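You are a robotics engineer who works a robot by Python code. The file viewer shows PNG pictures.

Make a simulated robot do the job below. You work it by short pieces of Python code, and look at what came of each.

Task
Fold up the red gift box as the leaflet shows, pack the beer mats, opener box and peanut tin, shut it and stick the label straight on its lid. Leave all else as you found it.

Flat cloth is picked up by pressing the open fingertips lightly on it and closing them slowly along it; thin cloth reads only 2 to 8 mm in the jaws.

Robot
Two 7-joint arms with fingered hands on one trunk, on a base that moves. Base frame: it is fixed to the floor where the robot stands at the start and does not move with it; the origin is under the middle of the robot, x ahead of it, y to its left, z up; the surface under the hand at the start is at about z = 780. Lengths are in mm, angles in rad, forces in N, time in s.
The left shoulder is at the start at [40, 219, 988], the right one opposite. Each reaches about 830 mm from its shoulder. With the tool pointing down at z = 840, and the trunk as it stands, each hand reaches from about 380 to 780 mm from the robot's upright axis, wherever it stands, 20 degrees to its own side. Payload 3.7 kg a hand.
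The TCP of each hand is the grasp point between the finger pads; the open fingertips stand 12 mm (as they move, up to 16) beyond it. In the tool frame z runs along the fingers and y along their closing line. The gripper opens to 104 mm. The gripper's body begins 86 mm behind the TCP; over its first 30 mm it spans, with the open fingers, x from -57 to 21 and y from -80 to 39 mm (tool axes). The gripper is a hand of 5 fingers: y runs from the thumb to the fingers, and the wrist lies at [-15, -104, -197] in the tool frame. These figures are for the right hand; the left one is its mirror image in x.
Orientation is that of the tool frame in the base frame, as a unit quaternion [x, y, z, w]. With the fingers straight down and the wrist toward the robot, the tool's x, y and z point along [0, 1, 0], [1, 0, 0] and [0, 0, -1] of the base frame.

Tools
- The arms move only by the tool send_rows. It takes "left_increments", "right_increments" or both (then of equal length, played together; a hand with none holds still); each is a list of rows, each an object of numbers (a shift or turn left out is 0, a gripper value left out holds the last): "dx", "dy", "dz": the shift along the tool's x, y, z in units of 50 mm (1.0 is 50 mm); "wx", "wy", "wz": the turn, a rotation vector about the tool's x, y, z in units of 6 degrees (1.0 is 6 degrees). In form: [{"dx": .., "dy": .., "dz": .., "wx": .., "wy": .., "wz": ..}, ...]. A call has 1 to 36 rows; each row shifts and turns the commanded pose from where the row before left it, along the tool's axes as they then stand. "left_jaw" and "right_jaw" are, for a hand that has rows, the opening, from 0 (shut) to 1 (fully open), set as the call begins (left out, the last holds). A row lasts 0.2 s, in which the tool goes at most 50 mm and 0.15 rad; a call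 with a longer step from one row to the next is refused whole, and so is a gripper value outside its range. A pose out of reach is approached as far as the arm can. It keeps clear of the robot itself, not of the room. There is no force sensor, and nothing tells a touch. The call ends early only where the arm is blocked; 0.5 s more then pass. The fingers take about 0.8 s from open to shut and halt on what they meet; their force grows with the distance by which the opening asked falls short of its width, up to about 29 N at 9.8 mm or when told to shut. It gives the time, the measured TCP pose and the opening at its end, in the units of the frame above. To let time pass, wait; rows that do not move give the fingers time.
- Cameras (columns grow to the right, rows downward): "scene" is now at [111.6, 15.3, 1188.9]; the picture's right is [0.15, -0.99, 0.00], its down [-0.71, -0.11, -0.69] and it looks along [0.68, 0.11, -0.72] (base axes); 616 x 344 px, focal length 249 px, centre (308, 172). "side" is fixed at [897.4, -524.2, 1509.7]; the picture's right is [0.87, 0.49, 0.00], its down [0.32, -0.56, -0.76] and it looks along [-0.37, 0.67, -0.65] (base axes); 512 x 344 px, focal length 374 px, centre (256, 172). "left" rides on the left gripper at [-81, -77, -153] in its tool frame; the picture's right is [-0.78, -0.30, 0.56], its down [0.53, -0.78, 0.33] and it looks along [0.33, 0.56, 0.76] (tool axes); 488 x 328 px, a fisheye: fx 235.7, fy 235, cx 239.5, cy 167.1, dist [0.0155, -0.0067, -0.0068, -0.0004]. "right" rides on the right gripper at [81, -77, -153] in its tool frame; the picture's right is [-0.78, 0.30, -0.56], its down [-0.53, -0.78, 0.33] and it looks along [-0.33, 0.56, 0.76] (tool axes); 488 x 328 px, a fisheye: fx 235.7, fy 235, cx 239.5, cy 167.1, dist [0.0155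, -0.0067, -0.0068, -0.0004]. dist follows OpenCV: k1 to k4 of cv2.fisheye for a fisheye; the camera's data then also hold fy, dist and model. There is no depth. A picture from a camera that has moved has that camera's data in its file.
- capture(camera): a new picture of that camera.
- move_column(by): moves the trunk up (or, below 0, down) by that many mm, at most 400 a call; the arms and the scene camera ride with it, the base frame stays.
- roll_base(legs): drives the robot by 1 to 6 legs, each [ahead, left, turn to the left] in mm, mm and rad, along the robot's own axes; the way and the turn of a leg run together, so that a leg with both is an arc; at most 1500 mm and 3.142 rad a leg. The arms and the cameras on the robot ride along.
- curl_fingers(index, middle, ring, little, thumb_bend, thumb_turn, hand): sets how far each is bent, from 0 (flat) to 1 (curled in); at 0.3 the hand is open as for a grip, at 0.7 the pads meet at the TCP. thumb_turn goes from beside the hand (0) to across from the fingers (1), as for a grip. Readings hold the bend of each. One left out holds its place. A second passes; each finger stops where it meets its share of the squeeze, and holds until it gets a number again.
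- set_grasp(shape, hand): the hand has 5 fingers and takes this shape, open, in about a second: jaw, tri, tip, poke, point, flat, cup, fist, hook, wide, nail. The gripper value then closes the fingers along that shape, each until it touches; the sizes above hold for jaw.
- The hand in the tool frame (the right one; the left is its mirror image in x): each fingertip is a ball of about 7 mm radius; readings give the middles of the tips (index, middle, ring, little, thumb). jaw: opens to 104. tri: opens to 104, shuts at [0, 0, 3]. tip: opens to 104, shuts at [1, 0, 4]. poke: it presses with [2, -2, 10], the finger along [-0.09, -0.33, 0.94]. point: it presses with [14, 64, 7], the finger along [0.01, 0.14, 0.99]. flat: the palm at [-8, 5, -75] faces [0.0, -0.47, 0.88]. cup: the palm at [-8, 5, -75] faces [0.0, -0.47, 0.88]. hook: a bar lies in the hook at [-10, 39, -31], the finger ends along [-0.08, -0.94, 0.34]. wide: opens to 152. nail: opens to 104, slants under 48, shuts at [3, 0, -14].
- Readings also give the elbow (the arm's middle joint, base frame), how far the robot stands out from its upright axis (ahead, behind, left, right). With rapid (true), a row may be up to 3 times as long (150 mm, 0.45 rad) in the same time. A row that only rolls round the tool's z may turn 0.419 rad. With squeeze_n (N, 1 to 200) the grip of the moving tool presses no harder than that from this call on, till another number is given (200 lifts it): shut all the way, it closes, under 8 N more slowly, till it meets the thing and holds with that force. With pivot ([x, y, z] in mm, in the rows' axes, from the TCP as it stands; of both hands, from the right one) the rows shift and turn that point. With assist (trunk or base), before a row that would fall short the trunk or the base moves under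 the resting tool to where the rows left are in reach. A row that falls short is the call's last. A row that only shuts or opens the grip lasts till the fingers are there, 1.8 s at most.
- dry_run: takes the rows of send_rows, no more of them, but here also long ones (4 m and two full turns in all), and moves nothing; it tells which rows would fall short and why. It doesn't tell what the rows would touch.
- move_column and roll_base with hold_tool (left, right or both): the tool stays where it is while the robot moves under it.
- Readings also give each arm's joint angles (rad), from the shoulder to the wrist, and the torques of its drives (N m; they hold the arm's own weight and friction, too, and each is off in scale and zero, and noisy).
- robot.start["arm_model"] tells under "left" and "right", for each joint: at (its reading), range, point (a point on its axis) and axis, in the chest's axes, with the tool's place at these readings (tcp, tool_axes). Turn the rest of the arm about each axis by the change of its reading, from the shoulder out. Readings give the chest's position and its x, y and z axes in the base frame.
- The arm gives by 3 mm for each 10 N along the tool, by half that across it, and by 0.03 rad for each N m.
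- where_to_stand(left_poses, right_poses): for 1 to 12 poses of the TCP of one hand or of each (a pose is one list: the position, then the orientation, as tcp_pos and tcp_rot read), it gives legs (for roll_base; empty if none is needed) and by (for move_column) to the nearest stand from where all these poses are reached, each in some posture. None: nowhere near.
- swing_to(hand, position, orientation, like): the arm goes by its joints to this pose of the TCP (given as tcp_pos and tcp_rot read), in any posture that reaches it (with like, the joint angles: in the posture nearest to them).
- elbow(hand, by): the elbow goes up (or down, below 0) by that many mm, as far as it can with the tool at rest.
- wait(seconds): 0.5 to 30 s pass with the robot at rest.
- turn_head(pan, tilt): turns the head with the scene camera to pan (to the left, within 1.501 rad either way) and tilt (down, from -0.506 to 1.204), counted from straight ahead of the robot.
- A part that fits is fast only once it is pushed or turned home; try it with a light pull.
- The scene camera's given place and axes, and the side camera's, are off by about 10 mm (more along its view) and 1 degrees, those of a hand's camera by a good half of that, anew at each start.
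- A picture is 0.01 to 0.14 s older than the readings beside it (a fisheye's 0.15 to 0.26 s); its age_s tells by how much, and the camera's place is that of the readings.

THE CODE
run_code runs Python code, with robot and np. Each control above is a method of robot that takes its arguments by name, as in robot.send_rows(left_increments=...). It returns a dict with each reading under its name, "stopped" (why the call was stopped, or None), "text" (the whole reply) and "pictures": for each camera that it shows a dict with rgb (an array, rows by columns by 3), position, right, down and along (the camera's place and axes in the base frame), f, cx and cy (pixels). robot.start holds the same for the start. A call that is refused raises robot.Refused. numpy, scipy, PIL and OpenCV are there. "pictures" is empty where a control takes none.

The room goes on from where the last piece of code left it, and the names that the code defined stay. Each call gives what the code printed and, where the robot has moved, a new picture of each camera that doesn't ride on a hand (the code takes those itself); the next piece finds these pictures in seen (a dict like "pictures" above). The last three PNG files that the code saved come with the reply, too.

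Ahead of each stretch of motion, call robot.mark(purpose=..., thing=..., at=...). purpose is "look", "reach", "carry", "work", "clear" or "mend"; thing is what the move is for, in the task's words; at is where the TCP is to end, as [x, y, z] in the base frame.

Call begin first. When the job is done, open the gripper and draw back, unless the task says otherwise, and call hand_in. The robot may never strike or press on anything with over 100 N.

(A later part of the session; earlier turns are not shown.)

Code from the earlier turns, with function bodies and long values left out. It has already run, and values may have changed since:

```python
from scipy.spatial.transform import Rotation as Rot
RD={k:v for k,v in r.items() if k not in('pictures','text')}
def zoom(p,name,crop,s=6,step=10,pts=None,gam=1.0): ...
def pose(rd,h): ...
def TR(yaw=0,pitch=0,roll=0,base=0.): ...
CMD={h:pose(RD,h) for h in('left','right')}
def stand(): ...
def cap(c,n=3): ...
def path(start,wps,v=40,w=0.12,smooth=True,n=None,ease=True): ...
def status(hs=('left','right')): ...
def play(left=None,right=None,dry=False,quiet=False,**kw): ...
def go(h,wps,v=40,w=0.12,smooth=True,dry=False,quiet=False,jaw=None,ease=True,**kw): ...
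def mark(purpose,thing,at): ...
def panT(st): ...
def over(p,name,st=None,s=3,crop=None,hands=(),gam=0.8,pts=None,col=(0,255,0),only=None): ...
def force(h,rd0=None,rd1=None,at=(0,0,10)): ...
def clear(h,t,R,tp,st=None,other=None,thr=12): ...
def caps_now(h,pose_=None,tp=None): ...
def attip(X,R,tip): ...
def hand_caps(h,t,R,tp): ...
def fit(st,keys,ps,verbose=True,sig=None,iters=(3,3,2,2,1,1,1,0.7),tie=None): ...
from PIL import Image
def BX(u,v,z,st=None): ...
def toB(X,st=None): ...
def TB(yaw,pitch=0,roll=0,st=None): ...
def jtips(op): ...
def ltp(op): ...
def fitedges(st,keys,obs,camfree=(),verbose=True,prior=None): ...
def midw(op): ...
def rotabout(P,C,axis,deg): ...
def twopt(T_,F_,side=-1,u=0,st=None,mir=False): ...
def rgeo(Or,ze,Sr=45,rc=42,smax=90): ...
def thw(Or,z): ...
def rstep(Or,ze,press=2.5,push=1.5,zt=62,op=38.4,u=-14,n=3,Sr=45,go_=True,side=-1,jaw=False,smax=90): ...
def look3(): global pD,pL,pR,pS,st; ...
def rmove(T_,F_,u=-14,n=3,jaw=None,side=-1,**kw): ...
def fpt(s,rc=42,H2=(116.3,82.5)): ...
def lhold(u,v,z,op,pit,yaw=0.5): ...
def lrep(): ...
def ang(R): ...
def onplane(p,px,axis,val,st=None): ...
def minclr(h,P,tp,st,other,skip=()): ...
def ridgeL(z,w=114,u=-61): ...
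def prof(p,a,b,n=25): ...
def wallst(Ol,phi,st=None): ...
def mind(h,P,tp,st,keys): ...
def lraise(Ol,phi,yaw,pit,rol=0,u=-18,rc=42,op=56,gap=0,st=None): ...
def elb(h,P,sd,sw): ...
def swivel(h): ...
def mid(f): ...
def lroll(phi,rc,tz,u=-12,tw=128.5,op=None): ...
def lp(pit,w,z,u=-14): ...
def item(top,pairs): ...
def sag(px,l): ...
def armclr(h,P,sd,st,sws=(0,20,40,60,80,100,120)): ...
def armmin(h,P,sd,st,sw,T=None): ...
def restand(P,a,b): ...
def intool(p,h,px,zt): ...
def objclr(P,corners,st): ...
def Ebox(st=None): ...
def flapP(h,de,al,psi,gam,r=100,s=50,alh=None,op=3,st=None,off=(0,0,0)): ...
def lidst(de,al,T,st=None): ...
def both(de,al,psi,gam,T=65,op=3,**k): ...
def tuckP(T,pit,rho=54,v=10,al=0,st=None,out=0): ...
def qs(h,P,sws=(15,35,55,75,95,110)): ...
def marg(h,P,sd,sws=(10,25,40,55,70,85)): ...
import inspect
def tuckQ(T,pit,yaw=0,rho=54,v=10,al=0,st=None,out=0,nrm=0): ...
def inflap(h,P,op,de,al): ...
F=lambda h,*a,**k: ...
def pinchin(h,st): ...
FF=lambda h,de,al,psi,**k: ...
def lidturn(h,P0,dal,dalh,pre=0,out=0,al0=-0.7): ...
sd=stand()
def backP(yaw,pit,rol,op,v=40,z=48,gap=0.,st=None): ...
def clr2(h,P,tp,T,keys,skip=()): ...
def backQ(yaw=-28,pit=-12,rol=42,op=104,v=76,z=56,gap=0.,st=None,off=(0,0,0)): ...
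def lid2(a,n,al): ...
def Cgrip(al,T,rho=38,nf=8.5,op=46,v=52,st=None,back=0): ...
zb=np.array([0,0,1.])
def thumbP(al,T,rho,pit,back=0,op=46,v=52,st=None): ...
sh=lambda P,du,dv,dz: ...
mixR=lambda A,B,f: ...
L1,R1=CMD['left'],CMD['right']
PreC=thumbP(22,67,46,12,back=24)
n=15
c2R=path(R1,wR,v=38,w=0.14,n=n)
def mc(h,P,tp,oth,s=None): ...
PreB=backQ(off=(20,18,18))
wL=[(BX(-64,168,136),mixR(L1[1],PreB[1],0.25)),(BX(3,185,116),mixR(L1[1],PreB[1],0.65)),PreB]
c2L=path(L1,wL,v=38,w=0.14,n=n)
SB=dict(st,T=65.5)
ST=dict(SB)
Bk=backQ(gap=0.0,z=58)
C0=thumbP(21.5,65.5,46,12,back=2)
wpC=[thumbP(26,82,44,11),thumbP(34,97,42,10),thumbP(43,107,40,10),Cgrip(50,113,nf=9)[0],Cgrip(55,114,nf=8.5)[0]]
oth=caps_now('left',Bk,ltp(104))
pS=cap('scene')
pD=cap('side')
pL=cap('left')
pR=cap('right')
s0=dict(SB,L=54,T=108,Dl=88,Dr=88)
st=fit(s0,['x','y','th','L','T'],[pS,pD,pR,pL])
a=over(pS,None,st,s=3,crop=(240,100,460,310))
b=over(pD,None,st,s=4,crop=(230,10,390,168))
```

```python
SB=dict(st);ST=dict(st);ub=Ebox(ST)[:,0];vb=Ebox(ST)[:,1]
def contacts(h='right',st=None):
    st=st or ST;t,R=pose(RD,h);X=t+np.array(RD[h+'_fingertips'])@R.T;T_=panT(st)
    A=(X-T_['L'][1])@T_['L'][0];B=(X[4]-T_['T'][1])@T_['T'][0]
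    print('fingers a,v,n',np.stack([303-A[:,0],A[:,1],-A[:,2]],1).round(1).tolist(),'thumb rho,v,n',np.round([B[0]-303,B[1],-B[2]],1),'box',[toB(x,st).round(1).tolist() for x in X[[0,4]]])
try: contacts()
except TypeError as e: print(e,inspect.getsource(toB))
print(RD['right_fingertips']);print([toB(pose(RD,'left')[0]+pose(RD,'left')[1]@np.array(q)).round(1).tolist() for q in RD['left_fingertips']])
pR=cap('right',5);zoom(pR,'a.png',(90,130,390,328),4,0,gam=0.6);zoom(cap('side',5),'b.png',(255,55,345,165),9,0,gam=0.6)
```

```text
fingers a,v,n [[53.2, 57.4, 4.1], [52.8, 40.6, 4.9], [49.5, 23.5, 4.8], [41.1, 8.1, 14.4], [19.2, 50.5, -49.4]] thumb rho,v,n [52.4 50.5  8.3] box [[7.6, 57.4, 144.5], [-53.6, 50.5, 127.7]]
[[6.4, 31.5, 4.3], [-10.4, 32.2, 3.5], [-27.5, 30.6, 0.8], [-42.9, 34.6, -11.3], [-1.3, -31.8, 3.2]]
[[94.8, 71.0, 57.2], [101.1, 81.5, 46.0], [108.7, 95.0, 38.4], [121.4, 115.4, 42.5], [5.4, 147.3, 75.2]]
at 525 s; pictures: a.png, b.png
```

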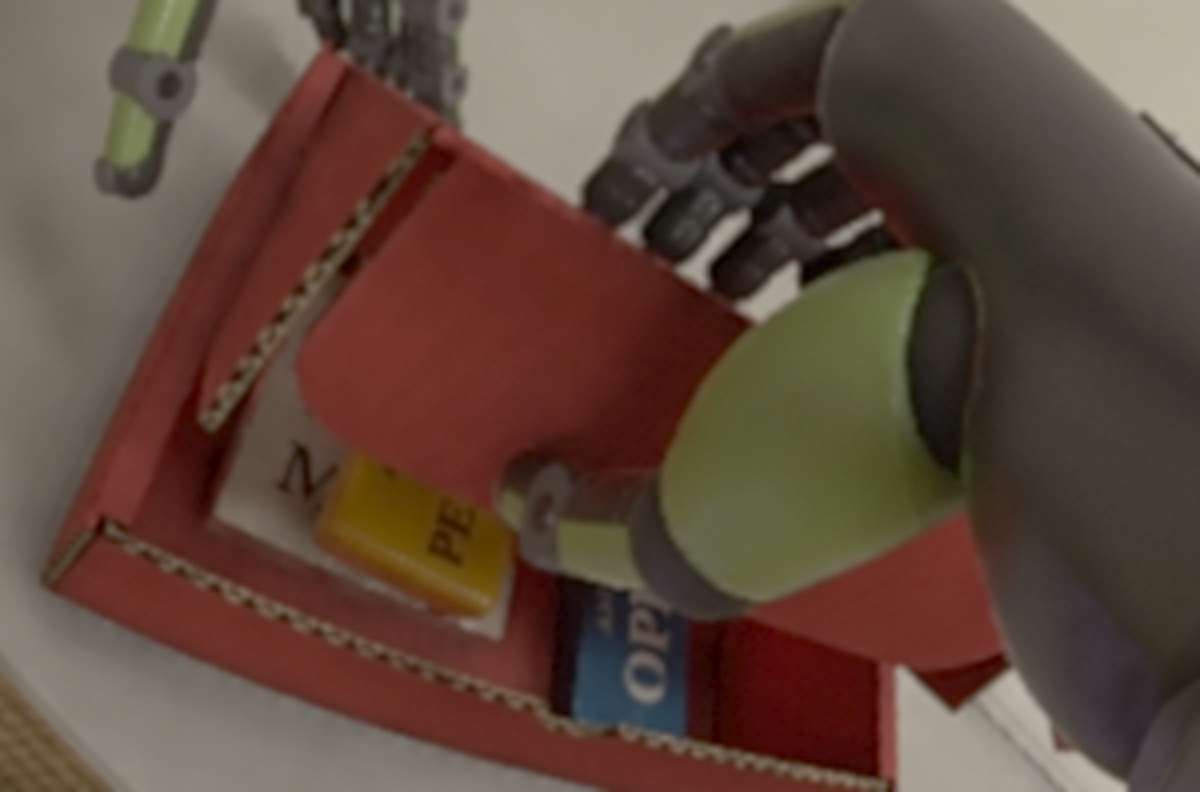

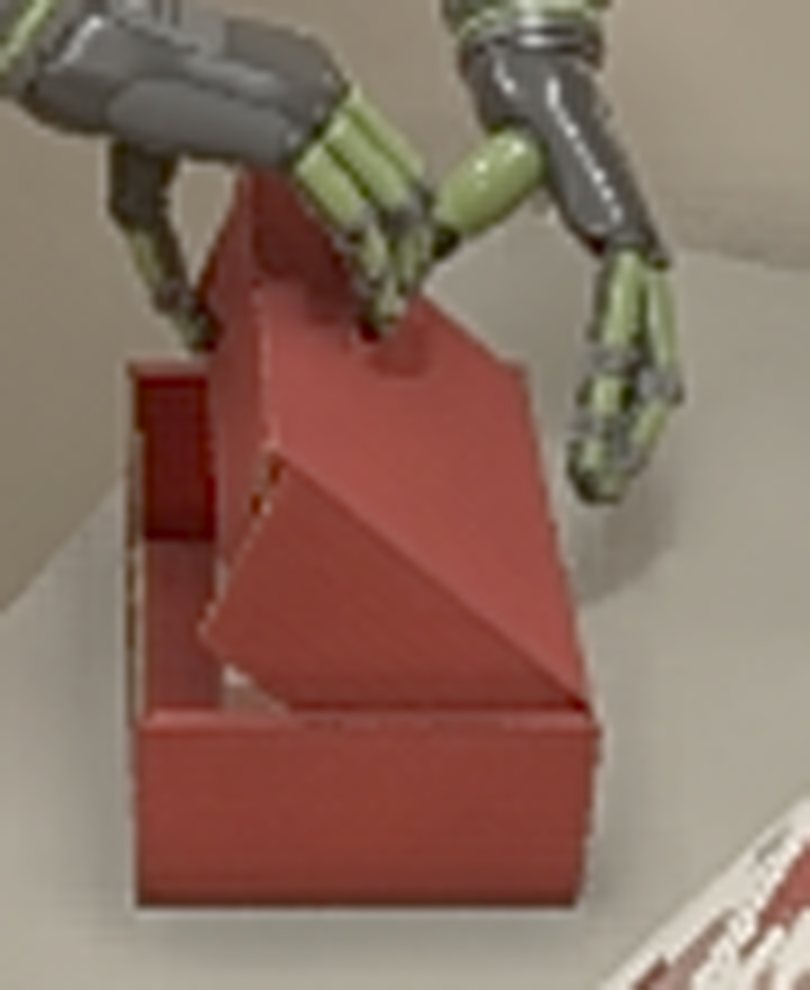

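```python
HING=BX(76.5,0,76.5);Q0=CMD['right'];FI=np.array([-2,31.8,3.9]);al_now=49.7
def closeP(al,beta,pre=0,roll=True,shift=0,fi=FI,dv=0):
    P=rotabout(Q0,HING,-vb,al-al_now);X=P[0]+P[1]@FI;db=58-beta
    R=Rot.from_rotvec(vb*np.radians(db)).as_matrix()@P[1];a=np.radians(al)
    nrm=np.cos(a)*ub+np.sin(a)*zb;back=np.sin(a)*ub-np.cos(a)*zb
    return attip(X-pre*nrm+(8.5*np.radians(db)*roll+shift)*back+dv*vb,R,fi)
w1=[(56,58,0.5),(62,57,1),(67,51,2),(72,42,3)]
oth=caps_now('left');tp=np.array(RD['right_fingertips'])
for al,b,pre in w1:
    P=closeP(al,b,pre);print(al,b,np.round(ang(P[1]),0),'fi',toB(P[0]+P[1]@FI).round(1),'th',toB(P[0]+P[1]@tp[4]).round(1),clear('right',*P,tp,dict(SB,L=al,T=118),oth,thr=14),'|',marg('right',P,sd)[:30])
```

```text
56 58 [-1. 22.  0.] fi [  0.9  46.4 134.6] th [-58.1  47.9 111.1] ft/T:-4 f0/L:-3 f2/L:-2 f1/L:-2 f3/L:8 | 0.32 0.45 0.55 0.52 0.49 0.50 
62 57 [-1. 27.  0.] fi [ -4.8  46.4 125.9] th [-61.6  47.9  97.3] ft/T:-4 f0/L:-3 f1/L:-2 f2/L:-2 f3/L:8 | 0.36 0.48 0.58 0.55 0.50 0.47 
67 51 [-1. 26.  0.] fi [ -8.4  46.4 117.3] th [-65.7  47.9  89.7] f0/L:-4 f1/L:-3 f2/L:-3 ft/T:-1 ft/F:7 f3/L:8 | 0.36 0.49 0.58 0.55 0.50 0.48 
72 42 [-1. 22.  0.] fi [-10.7  46.4 108.4] th [-69.7  47.9  84.9] f0/L:-5 f1/L:-4 f2/L:-4 ft/F:1 ft/T:1 f3/L:8 | 0.35 0.48 0.57 0.54 0.51 0.50
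at 525 s; pictures: none, as the robot has not moved
```

```python
w1=[(56,58,0.5,0),(62,56,1,0),(66.5,49,2,-0.5),(71,38,3,-1.5)]
wp=[closeP(al,b,pre,shift=s_) for al,b,pre,s_ in w1];print([toB(P[0]+P[1]@tp[4]).round(1).tolist() for P in wp])
mark('work','lid of the gift box',wp[-1][0])
r=go('right',wp,v=8,w=0.08)
status(['left'])
pS=cap('scene');pD=cap('side');pL=cap('left');pR=cap('right')
s0=dict(SB,L=69,T=114,Dl=88,Dr=88)
st=fit(s0,['x','y','th','L','T'],[pS,pD,pR,pL]);contacts(st=st)
zoom(pD,'a.png',(255,55,345,165),8,0,gam=0.6)
over(pL,'b.png',st,s=2,gam=0.7,only=['L','T','Ol','F','B']);zoom(pR,'c.png',(90,100,390,328),4,0,gam=0.6);print(force('right'),force('left'))
```

```text
[[-58.1, 47.9, 111.1], [-62.0, 47.9, 98.2], [-66.7, 47.9, 93.1], [-71.8, 47.9, 91.9]]
right [431.7 472.8 886.6] err [-0.9  1.9  0.9] [ 0.2 -0.8  0.1] w 48.1 elbow [364.2, 102.7, 1007.2] q [0.789, 0.222, -1.365, 1.834, -0.11, -1.515, 1.316] tau [9.85, -1.36, 4.95, 1.87, -0.08, -0.32, 0.12]
t 526.9 wallgap 176 chest [17.0, 248.8, 1224.1]
left [485.1 570.8 845.8] err [-0.6  0.2 -0.4] [ 0.1 -0.  -0.3] w 98.0 elbow [184.2, 686.4, 1163.1] q [1.395, 0.438, -2.206, 0.831, -0.075, 0.81, 2.475] tau [16.69, 1.28, 3.74, -1.65, 0.51, 0.16, -0.08]
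t 526.9 wallgap 176 chest [17.0, 248.8, 1224.1]
{'x': 492.9, 'y': 447.4, 'th': 28.3, 'L': 71.8, 'T': 114.3}
fingers a,v,n [[56.2, 56.5, 5.8], [56.9, 39.0, 7.2], [51.4, 22.3, 6.7], [53.9, 8.2, 24.1], [5.3, 51.7, -30.1]] thumb rho,v,n [29.6 51.7  7.5] box [[-10.8, 56.5, 111.3], [-70.4, 51.7, 93.0]]
[-2.9 -0.6  8.1] [ 0.6 -0.6 -0.5]
at 527 s; pictures: scene, side, a.png, b.png, c.png
```

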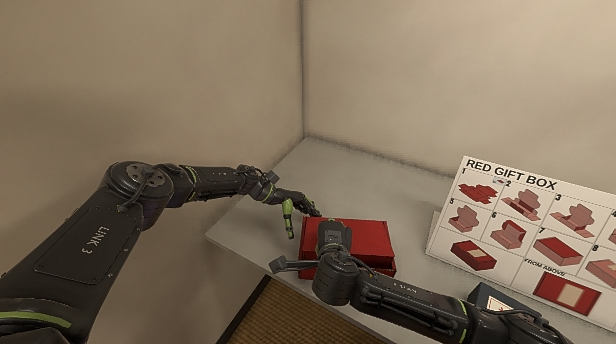

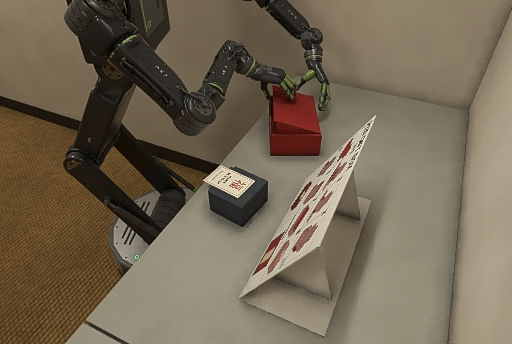

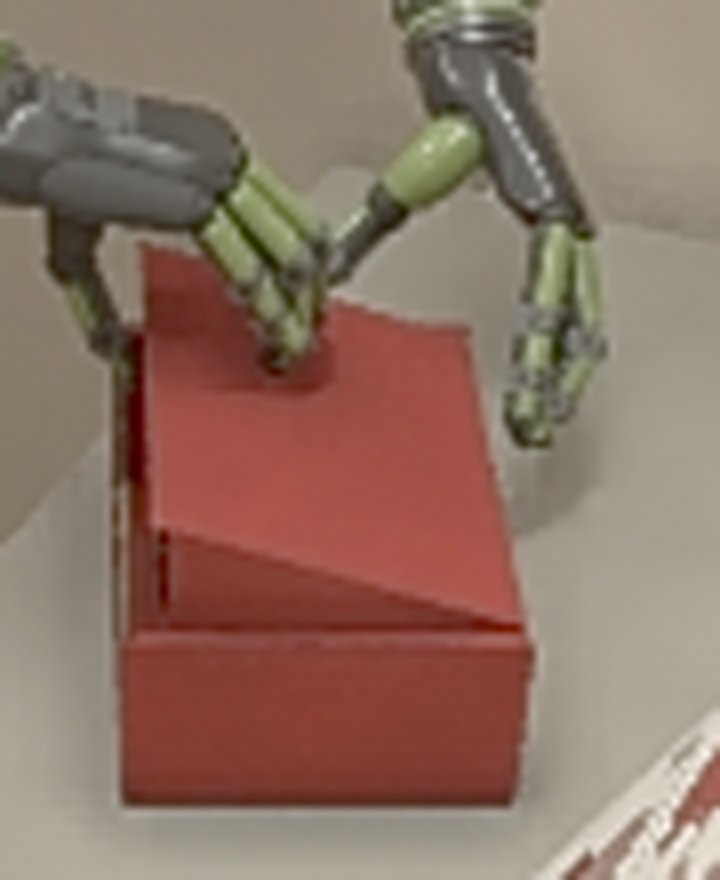

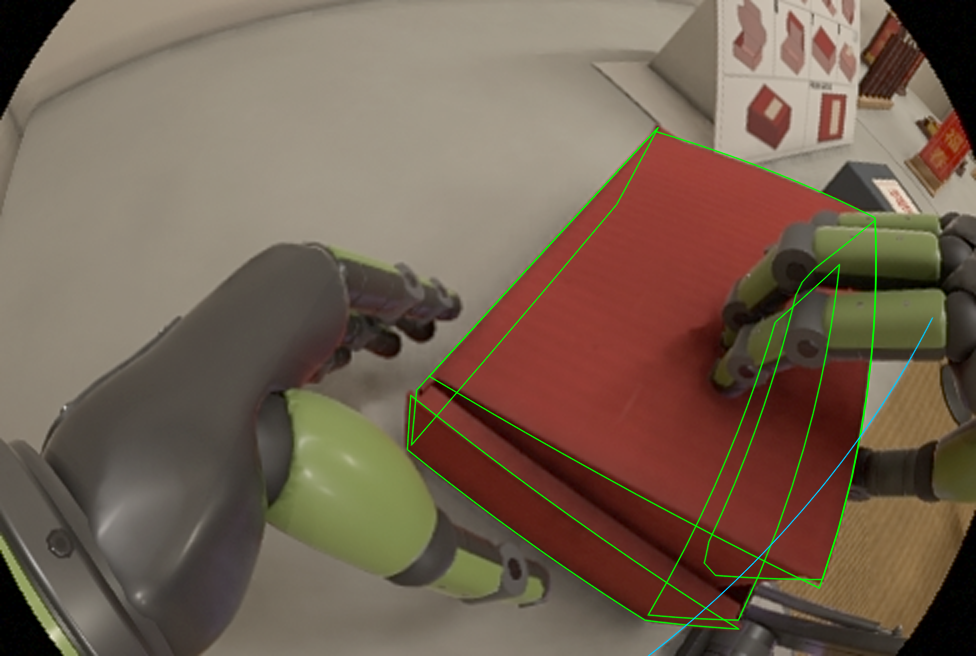

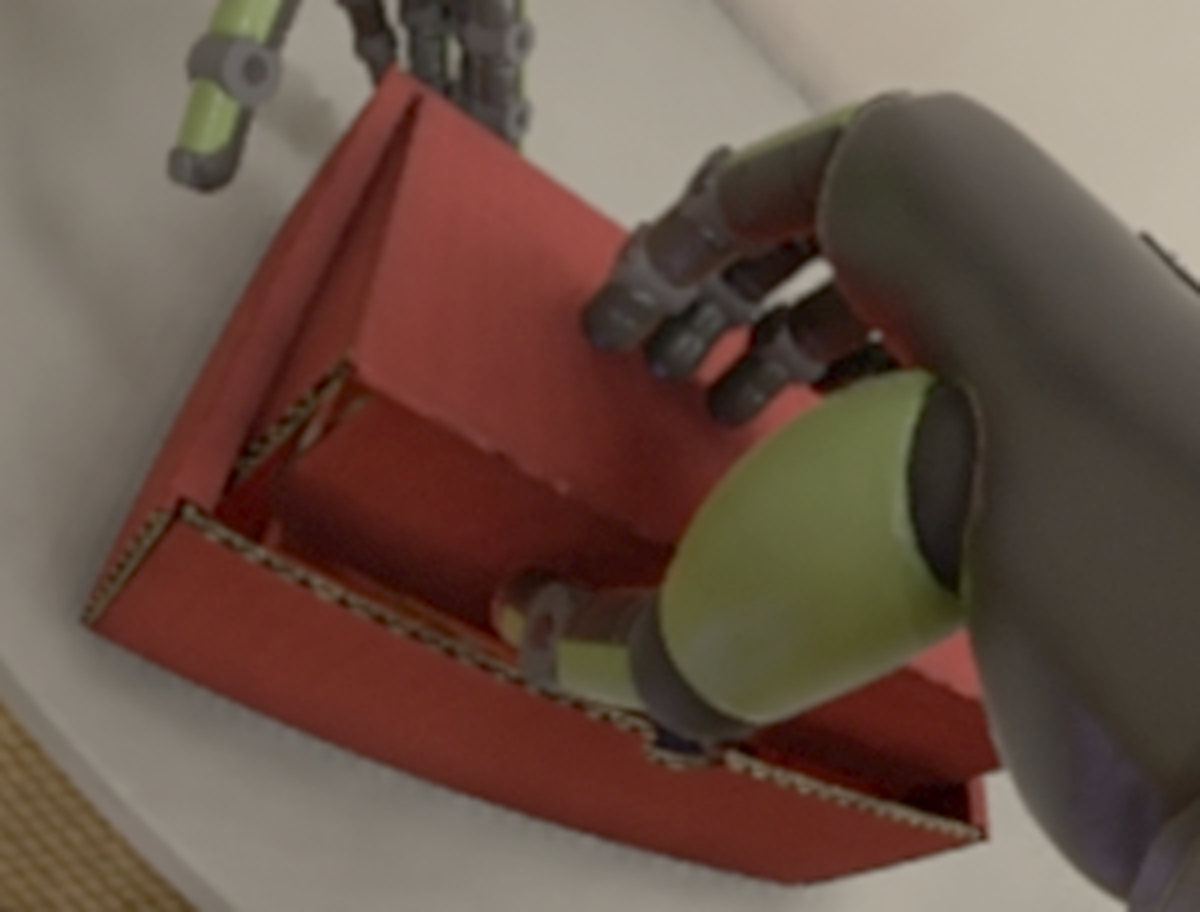

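```python
SB=dict(st);ST=dict(st);FI2=np.array([-2,40.2,3.9])
P=CMD['right'];f0=toB(P[0]+P[1]@FI);print(f0)
def fingP(u,z,pit,v=None,fi=FI2): return attip(BX(u,f0[1] if v is None else v,z),TB(-0.7,pit,0),fi)
wp=[fingP(-13.5,102,11),fingP(-15,93,7),fingP(-15.5,84,4),fingP(-15.5,76.5,3)]
ps=[fingP(f0[0]-0.6,f0[2]-1.5,15.5)]+path(fingP(f0[0]-0.6,f0[2]-1.5,15.5),wp,v=6,w=0.08)
print([toB(P[0]+P[1]@jtips(66)[4]).round().tolist() for P in ps])
mark('work','lid of the gift box',ps[-1][0])
r=play(right=ps,right_jaw=66/152)
pS=cap('scene');pD=cap('side');pL=cap('left');pR=cap('right')
st=fit(dict(SB,L=90,T=90),['x','y','th','L'],[pS,pD,pR,pL]);contacts(st=st)
zoom(pD,'a.png',(255,55,345,165),8,0,gam=0.6)
zoom(pL,'b.png',(180,40,488,328),3,0,gam=0.7);zoom(pR,'c.png',(90,100,390,328),4,0,gam=0.6);print(force('right'),force('left'))
```

```text
[-10.4  46.4 110.2]
[[-90.0, 50.0, 88.0], [-92.0, 50.0, 88.0], [-94.0, 49.0, 87.0], [-96.0, 49.0, 84.0], [-96.0, 49.0, 81.0], [-97.0, 49.0, 76.0], [-97.0, 49.0, 74.0]]
right [419.9 467.1 865.3] err [-0.5  2.9  5.7] [ 0.5 -1.1 -0.2] w 66.0 elbow [365.6, 110.8, 1009.8] q [0.801, 0.19, -1.285, 1.756, 0.147, -1.545, 1.229] tau [6.47, -0.27, 2.53, 0.96, 1.29, -0.88, 0.09]
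t 528.8 wallgap 176 chest [16.5, 248.7, 1225.1]
{'x': 493.4, 'y': 447.6, 'th': 28.2, 'L': 90.0}
fingers a,v,n [[57.3, 57.1, 6.2], [58.4, 40.0, 6.2], [58.5, 23.2, 9.8], [57.1, 8.6, 22.4], [-22.5, 52.1, 1.2]] thumb rho,v,n [-1.2 52.1 22.5] box [[-16.2, 57.1, 82.7], [-96.0, 52.1, 77.7]]
[ 1.4  2.3 14. ] [ 0.6 -0.   0.1]
at 529 s; pictures: scene, side, a.png, b.png, c.png
```

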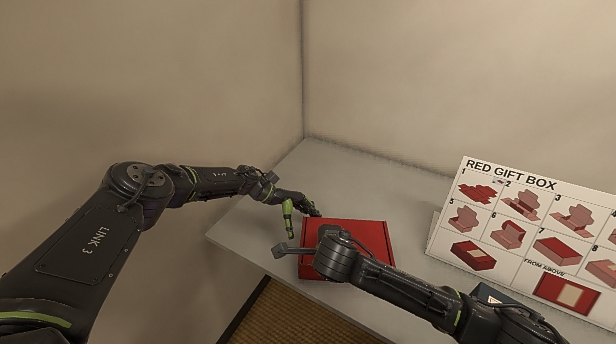

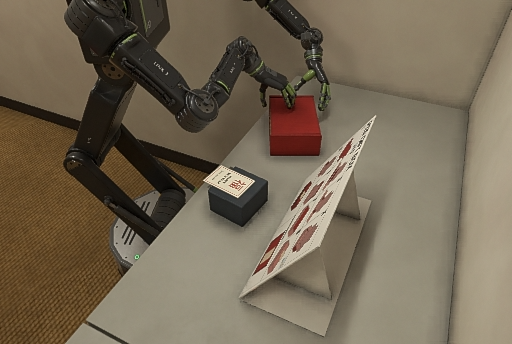

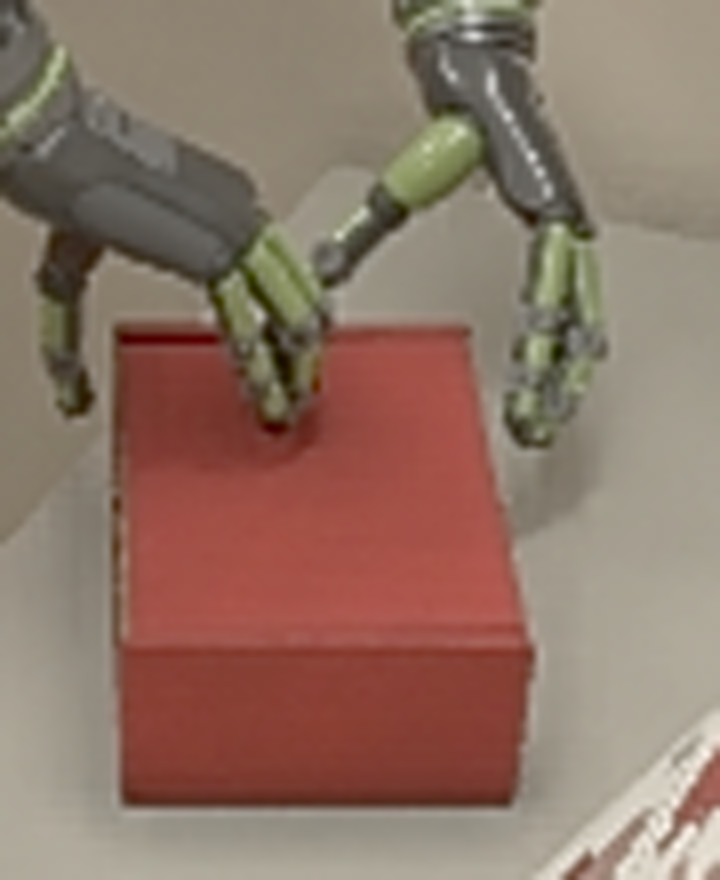

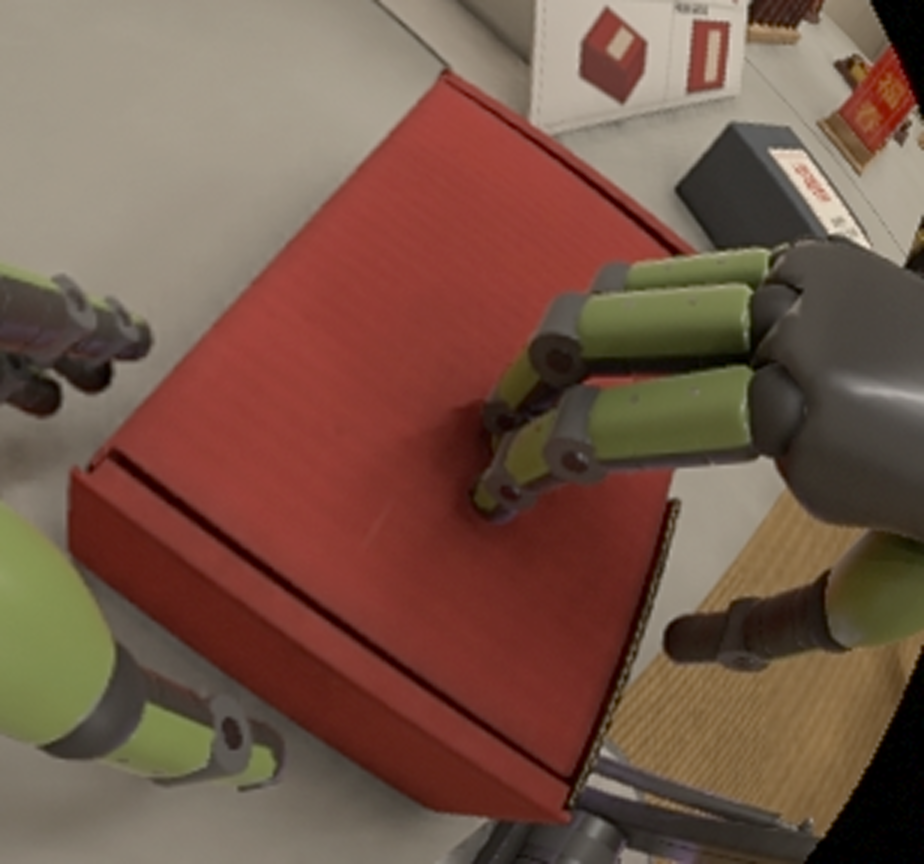

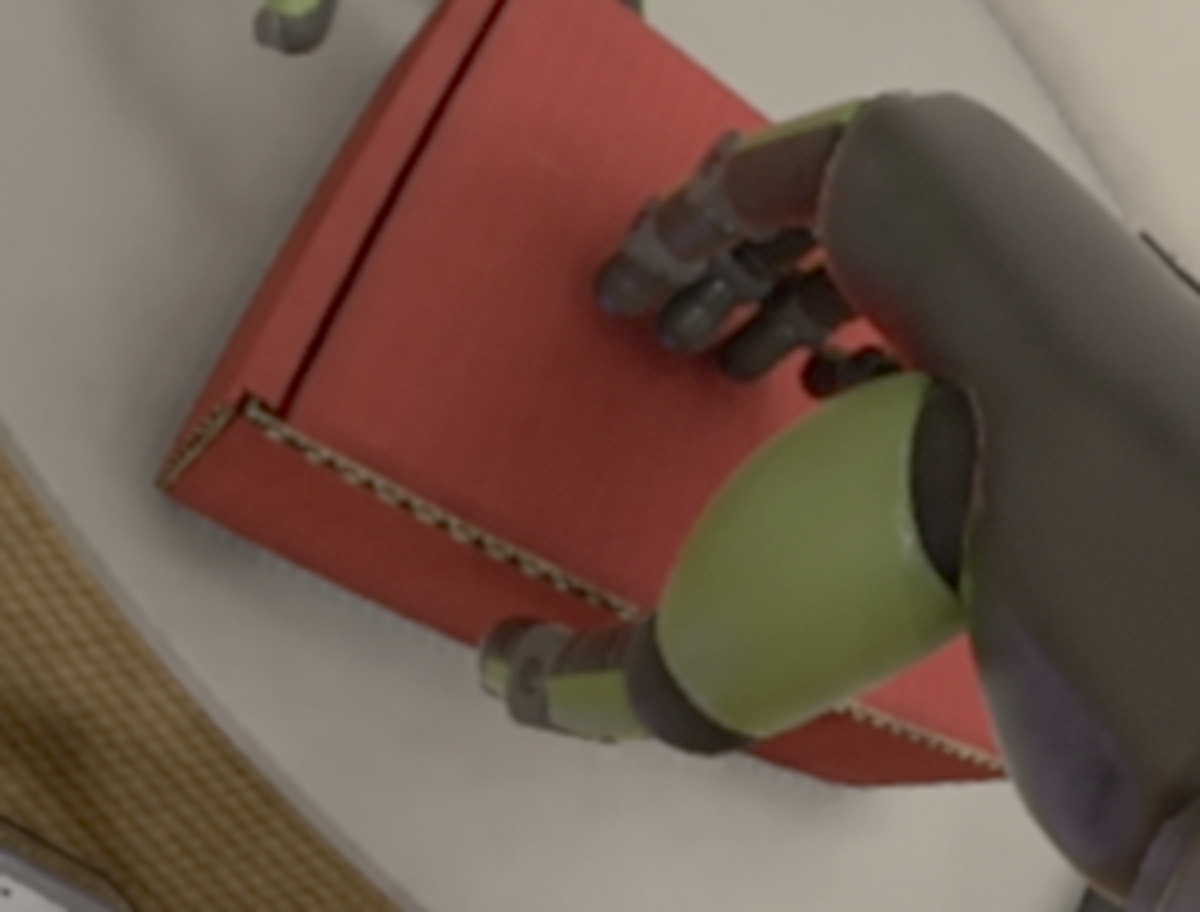

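```python
SB=dict(st);ST=dict(st)
wp=[fingP(-15.5,90,3),fingP(-18,125,4,v=f0[1]-10)]
mark('clear','lid of the gift box',wp[-1][0])
r=play(right=path(CMD['right'],wp[:1],n=2,ease=False)+path(wp[0],wp[1:],n=2,ease=False))
pS=cap('scene');pD=cap('side');pL=cap('left');pR=cap('right')
st=fit(dict(SB,L=90,T=90),['x','y','th','L'],[pS,pD,pR,pL])
zoom(pD,'a.png',(255,55,345,165),8,0,gam=0.6)
zoom(pL,'b.png',(180,40,488,328),3,0,gam=0.7);zoom(pR,'c.png',(90,100,390,328),4,0,gam=0.6);print(force('right'),force('left'))
```

```text
right [424.1 455.6 906.6] err [ 0.8  0.8 -0.8] [-0.2  0.  -0.1] w 65.7 elbow [375.0, 108.8, 1021.4] q [0.841, 0.213, -1.225, 1.861, 0.208, -1.653, 1.19] tau [13.1, -2.76, 5.98, 3.85, -0.66, 0.19, 0.12]
t 530.1 wallgap 175 chest [17.7, 248.5, 1224.8]
{'x': 493.3, 'y': 447.7, 'th': 28.3, 'L': 91.5}
[-0.3  0.3  0.7] [0.2 0.1 0.5]
at 530 s; pictures: scene, side, a.png, b.png, c.png
```

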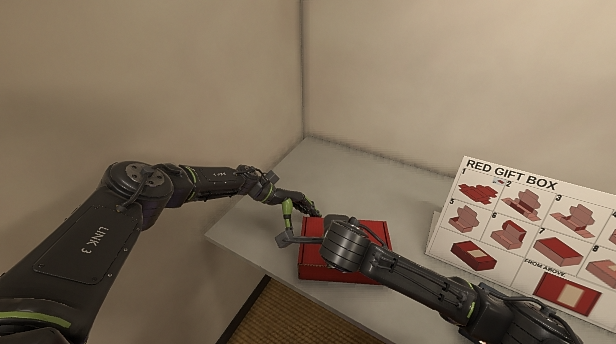

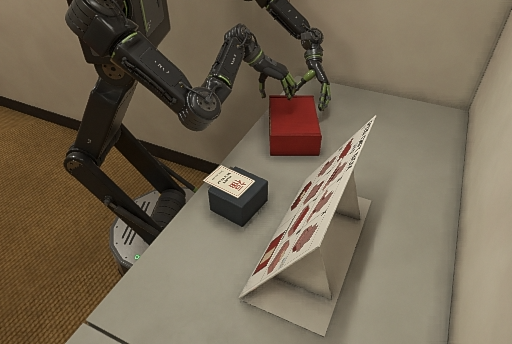

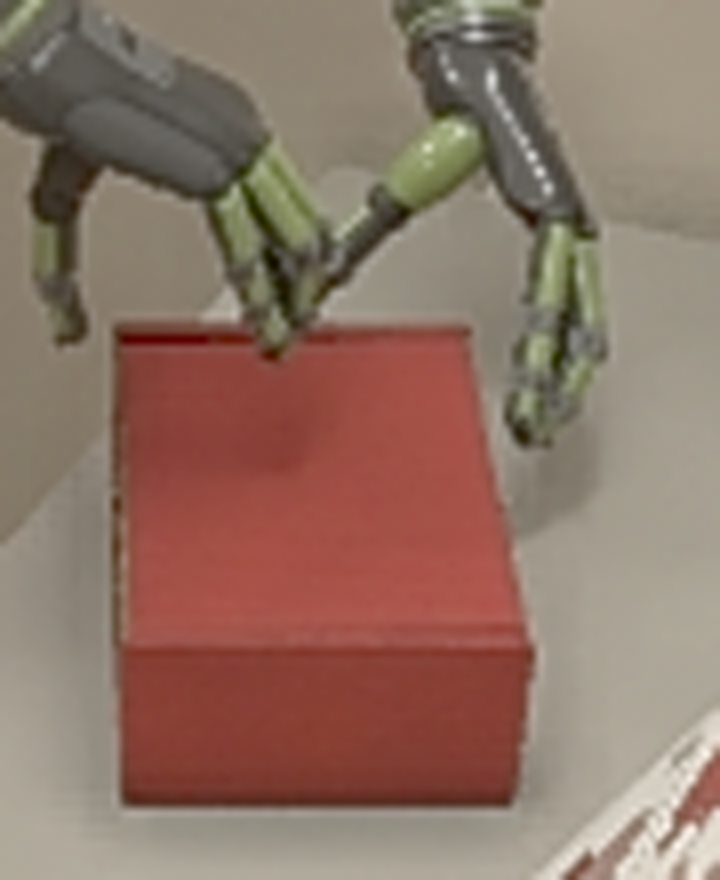

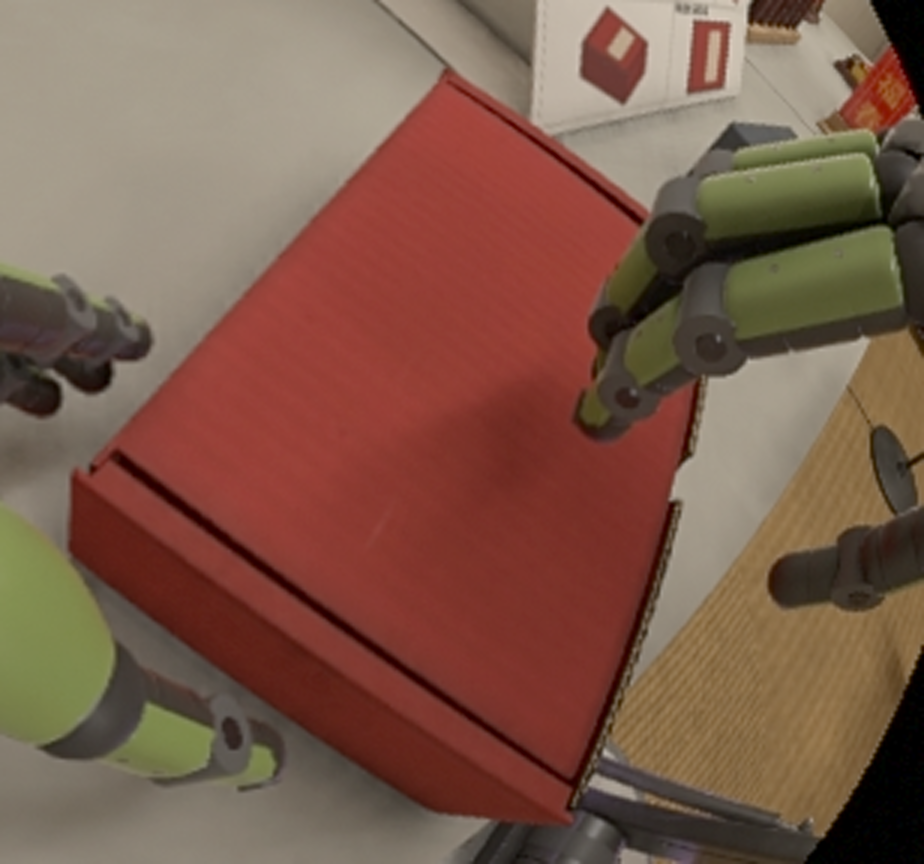

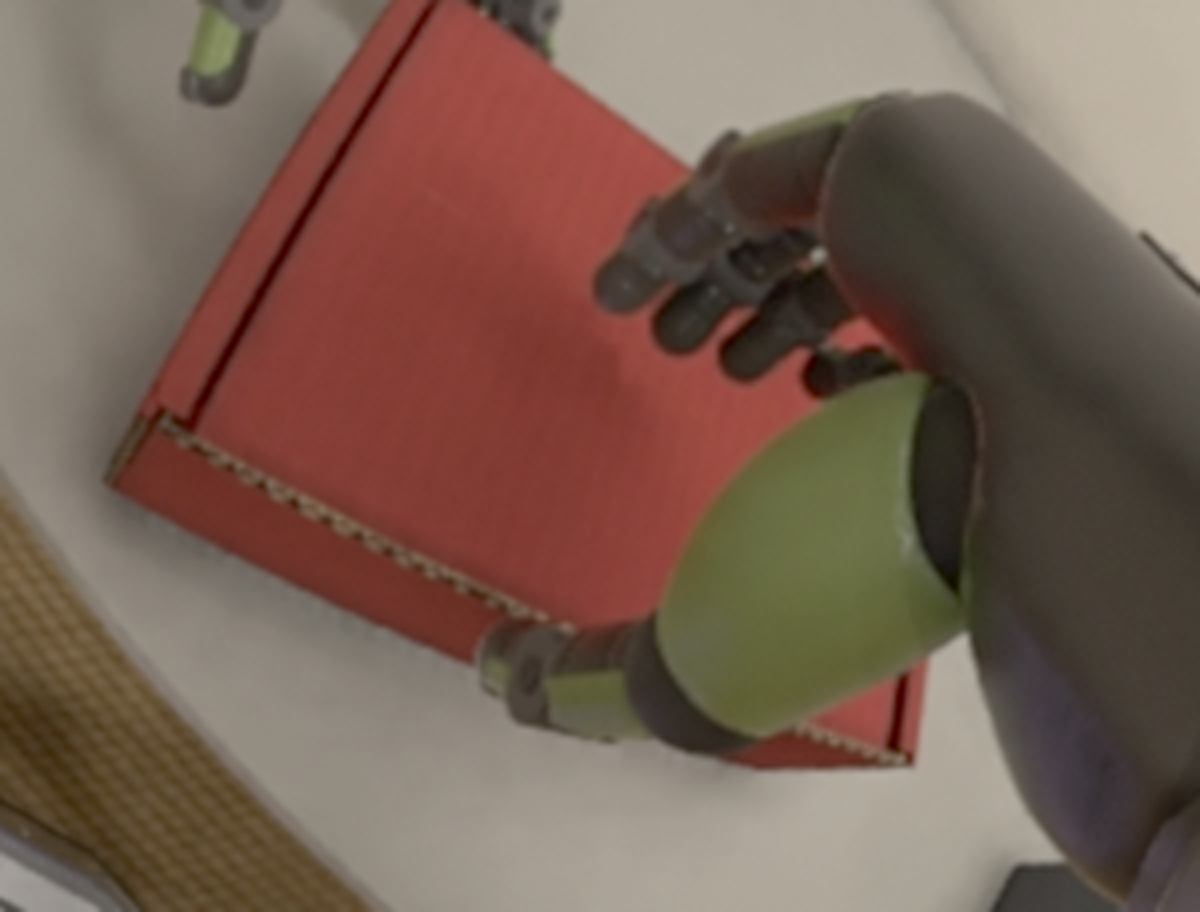

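```python
SB=dict(st,L=91.5,T=89,Dl=89,Dr=89);ST=dict(SB);ub=Ebox(ST)[:,0];vb=Ebox(ST)[:,1];sd=stand()
print([(np.round(a).tolist(),np.round(b).tolist(),r_,n) for a,b,r_,n in hand_caps('right',np.zeros(3),np.eye(3),jtips(0))])
for dz in(0,-80,-160):
    s2=(sd[0],sd[1],sd[2],sd[3]+dz);print('dz',dz)
    for nm,P in[('pre',(np.array([380,82,855.]),TR(-5,85,0))),('grasp',(np.array([440,76,855.]),TR(-5,85,0))),('pull',(np.array([370,82,900.]),TR(-5,85,0))),('place',(BX(-35,-27,120),TB(0,64,0)))]:
        print('  ',nm,marg('right',P,s2,sws=(10,25,40,55,70,85,100)),armclr('right',P,s2,SB,sws=(25,55,85)))
for tilt in(12,16,20,24,28):
    t=np.radians(tilt);P=attip(BX(57-100*np.cos(t),-27,78+100*np.sin(t)),TB(0,90-tilt,0),[0,0,3.5]);print(tilt,clear('right',*P,jtips(0),SB,thr=20),'|op16',clear('right',*P,jtips(16),SB,thr=20))
```

```text
[([12.0, 29.0, -76.0], [9.0, 29.0, -31.0], 10, 'p0'), ([9.0, 29.0, -31.0], [6.0, 7.0, 4.0], 7.5, 'f0'), ([-9.0, 31.0, -77.0], [-10.0, 31.0, -31.0], 10, 'p1'), ([-10.0, 31.0, -31.0], [-11.0, 7.0, 4.0], 7.5, 'f1'), ([-29.0, 27.0, -78.0], [-28.0, 32.0, -34.0], 10, 'p2'), ([-28.0, 32.0, -34.0], [-27.0, 8.0, 0.0], 7.5, 'f2'), ([-47.0, 17.0, -83.0], [-44.0, 24.0, -45.0], 10, 'p3'), ([-44.0, 24.0, -45.0], [-42.0, 10.0, -12.0], 7.5, 'f3'), ([2.0, -22.0, -90.0], [1.0, -31.0, -44.0], 17, 'pt'), ([1.0, -31.0, -44.0], [0.0, -8.0, 3.0], 8.5, 'ft'), ([8.0, 24.0, -79.0], [-1.0, -45.0, -117.0], 17, 'palm'), ([-15.0, 24.0, -79.0], [-15.0, -45.0, -117.0], 17, 'palm'), ([-40.0, 24.0, -79.0], [-30.0, -45.0, -117.0], 17, 'palm'), ([-15.0, -62.0, -141.0], [-15.0, -104.0, -197.0], 43, 'wrist'), ([30.0, -77.0, -160.0], [88.0, -84.0, -166.0], 20, 'cam')]
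dz 0
   pre 0.39 0.46 0.30 0.13  --   --   --   Ez@25 [ 44. -92. 963.] 25:160table 55:160table 55:160table
   grasp 0.19 0.42 0.56 0.41 0.23 0.05  --   Ez@25 [ 39. -51. 945.] 25:101table 55:101table 85:101table
   pull 0.43 0.46 0.29 0.10  --   --   --   Ez@25 [  45. -123.  983.] 25:173table 55:173table 55:173table
   place 0.55 0.69 0.79 0.77 0.57 0.39 0.23  Ez@25 [204.   8. 919.] 25:94table 55:94table 85:94table
dz -80
   pre 0.38 0.44 0.41 0.21 0.00  --   --   Ez@25 [  26. -124.  912.] 25:160table 55:160table 55:160table
   grasp 0.25 0.49 0.56 0.53 0.32 0.11  --   Ez@25 [ 12. -73. 886.] 25:101table 55:101table 85:101table
   pull 0.31 0.39 0.38 0.16  --   --   --   Ez@25 [  35. -151.  931.] 25:173table 55:173table 55:173table
   place 0.54 0.54 0.54 0.54 0.54 0.36 0.19  Ez@25 [217.   9. 842.] 25:94table 55:41disp 85:67disp
dz -160
   pre 0.26 0.26 0.26 0.26 0.07  --   --   Ez@25 [  16. -146.  857.] 25:160table 55:160table 55:160table
   grasp 0.31 0.31 0.31 0.31 0.31 0.17  --   Ez@25 [ -2. -87. 821.] 25:101table 55:101table 85:101table
   pull 0.10 0.10 0.10 0.10 0.01  --   --   Ez@25 [  33. -170.  874.] 25:173table 55:173table 55:173table
   place 0.34 0.34 0.34 0.34 0.34 0.33 0.18  Ez@25 [240.  29. 765.] 25:77table 55:8disp 85:29disp
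12 ft/F:-3 pt/F:0 ft/T:1 ft/L:1 pt/T:3 pt/L:3 |op16 ft/F:-8 ft/T:-4 ft/L:-4 pt/F:1 pt/T:3 pt/L:3
16 pt/F:4 ft/F:6 pt/T:7 pt/L:7 ft/T:10 ft/L:10 |op16 ft/F:1 pt/F:3 ft/T:5 ft/L:5 pt/T:6 pt/L:6
20 pt/F:10 pt/T:15 pt/L:15 ft/F:15 ft/T:19 ft/L:19 |op16 pt/F:8 ft/F:10 pt/T:12 pt/L:12 ft/T:14 ft/L:14
24 pt/F:18 |op16 pt/F:15 ft/F:19 pt/T:19 pt/L:19
28  |op16
at 530 s; pictures: none, as the robot has not moved
```

```python
LA=np.radians(-5.2);la=np.array([np.cos(LA),np.sin(LA),0]);lb=np.array([-np.sin(LA),np.cos(LA),0]);LN=np.array([427.0,77.2,854.5])
PreLab=(LN-42*la+np.array([0,0,3.]),TR(-5.2,86,0))
wp=[(np.array([398,350,935.]),TR(20,28,0)),(np.array([376,200,905.]),TR(6,60,0)),PreLab]
ps=path(CMD['right'],wp,v=42,w=0.14);print(len(ps),swivel('right'))
for P in ps: print(P[0].round(),clear('right',*P,jtips(40),SB,thr=35),'|',marg('right',P,sd)[:30])
r=play(right=ps,dry=True)
```

```text
13 54
[419. 440. 914.]  | 0.31 0.34 0.31 0.32 0.37 0.45 
[411. 409. 925.]  | 0.38 0.35 0.29 0.26 0.27 0.32 
[404. 378. 933.]  | 0.28 0.28 0.28 0.22 0.18 0.18 
[398. 347. 935.]  | 0.20 0.20 0.20 0.19 0.10 0.05 
[391. 316. 933.]  | 0.17 0.17 0.17 0.15 0.01  --  
[385. 284. 927.]  | 0.18 0.18 0.18 0.10  --   --  
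[380. 252. 919.]  | 0.23 0.23 0.23 0.04  --   --  
[377. 221. 911.]  | 0.31 0.31 0.21  --   --   --  
[376. 189. 902.]  | 0.41 0.39 0.16  --   --   --  
[377. 158. 891.]  | 0.53 0.37 0.15  --   --   --  
[379. 127. 879.]  | 0.58 0.40 0.20  --   --   --  
[383.  96. 865.] ft/disp:32 | 0.49 0.46 0.29 0.10  --   --  
[385.  81. 857.] ft/disp:26 f1/disp:33 f0/disp:33 | 0.35 0.48 0.33 0.16  --   --  
every row is in reach
right fingertips at the last pose, as now bent (base frame): [[392.0, 88.0, 896.0], [390.0, 71.0, 897.0], [385.0, 55.0, 898.0], [372.0, 42.0, 898.0], [385.0, 83.0, 816.0]]
at 530 s; pictures: scene, side
```

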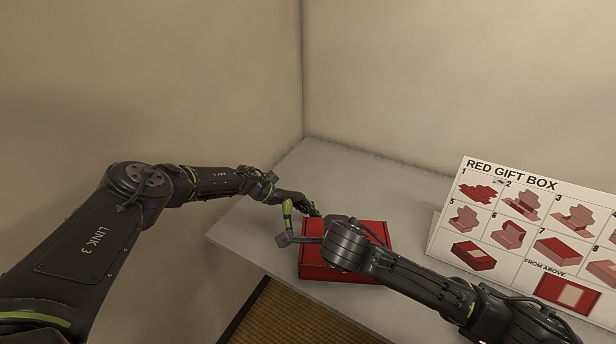

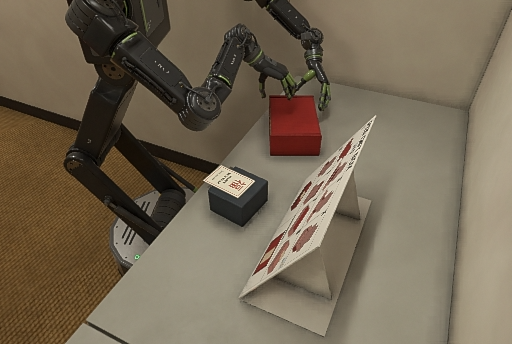

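```python
wp=[(np.array([425,350,925.]),TR(20,36,0)),(np.array([400,205,892.]),TR(6,68,0)),PreLab]
ps=path(CMD['right'],wp,v=42,w=0.14);print(len(ps),set(clear('right',*P,jtips(66),SB,thr=22) for P in ps))
mark('reach','label',PreLab[0])
r=play(right=ps,right_jaw=40/152);print(swivel('right'))
pS=cap('scene',6);pD=cap('side',6);pR=cap('right',5)
LC=np.array([[429.8,115.9,855],[424.3,38.5,854],[536,29.2,856],[543,105.6,856]])
over(pS,'a.png',None,s=5,crop=(400,140,616,344),pts=LC,gam=1);over(pD,'b.png',None,s=9,crop=(180,145,290,235),pts=LC,gam=1);over(pR,'c.png',None,s=2,pts=LC,gam=0.8)
```

```text
13 {''}
right [382.7  81.1 857. ] err [-2.5  0.1 -0.5] [-0.2  0.1  0.3] w 41.3 elbow [151.5, -130.9, 968.2] q [-0.267, 0.654, -1.009, 1.571, -1.932, -1.908, 2.185] tau [0.36, 4.04, 2.64, 4.58, -0.67, -0.79, 0.13]
t 533.1 wallgap 178 chest [17.5, 248.1, 1225.4]
60
at 533 s; pictures: scene, side, a.png, b.png, c.png
```

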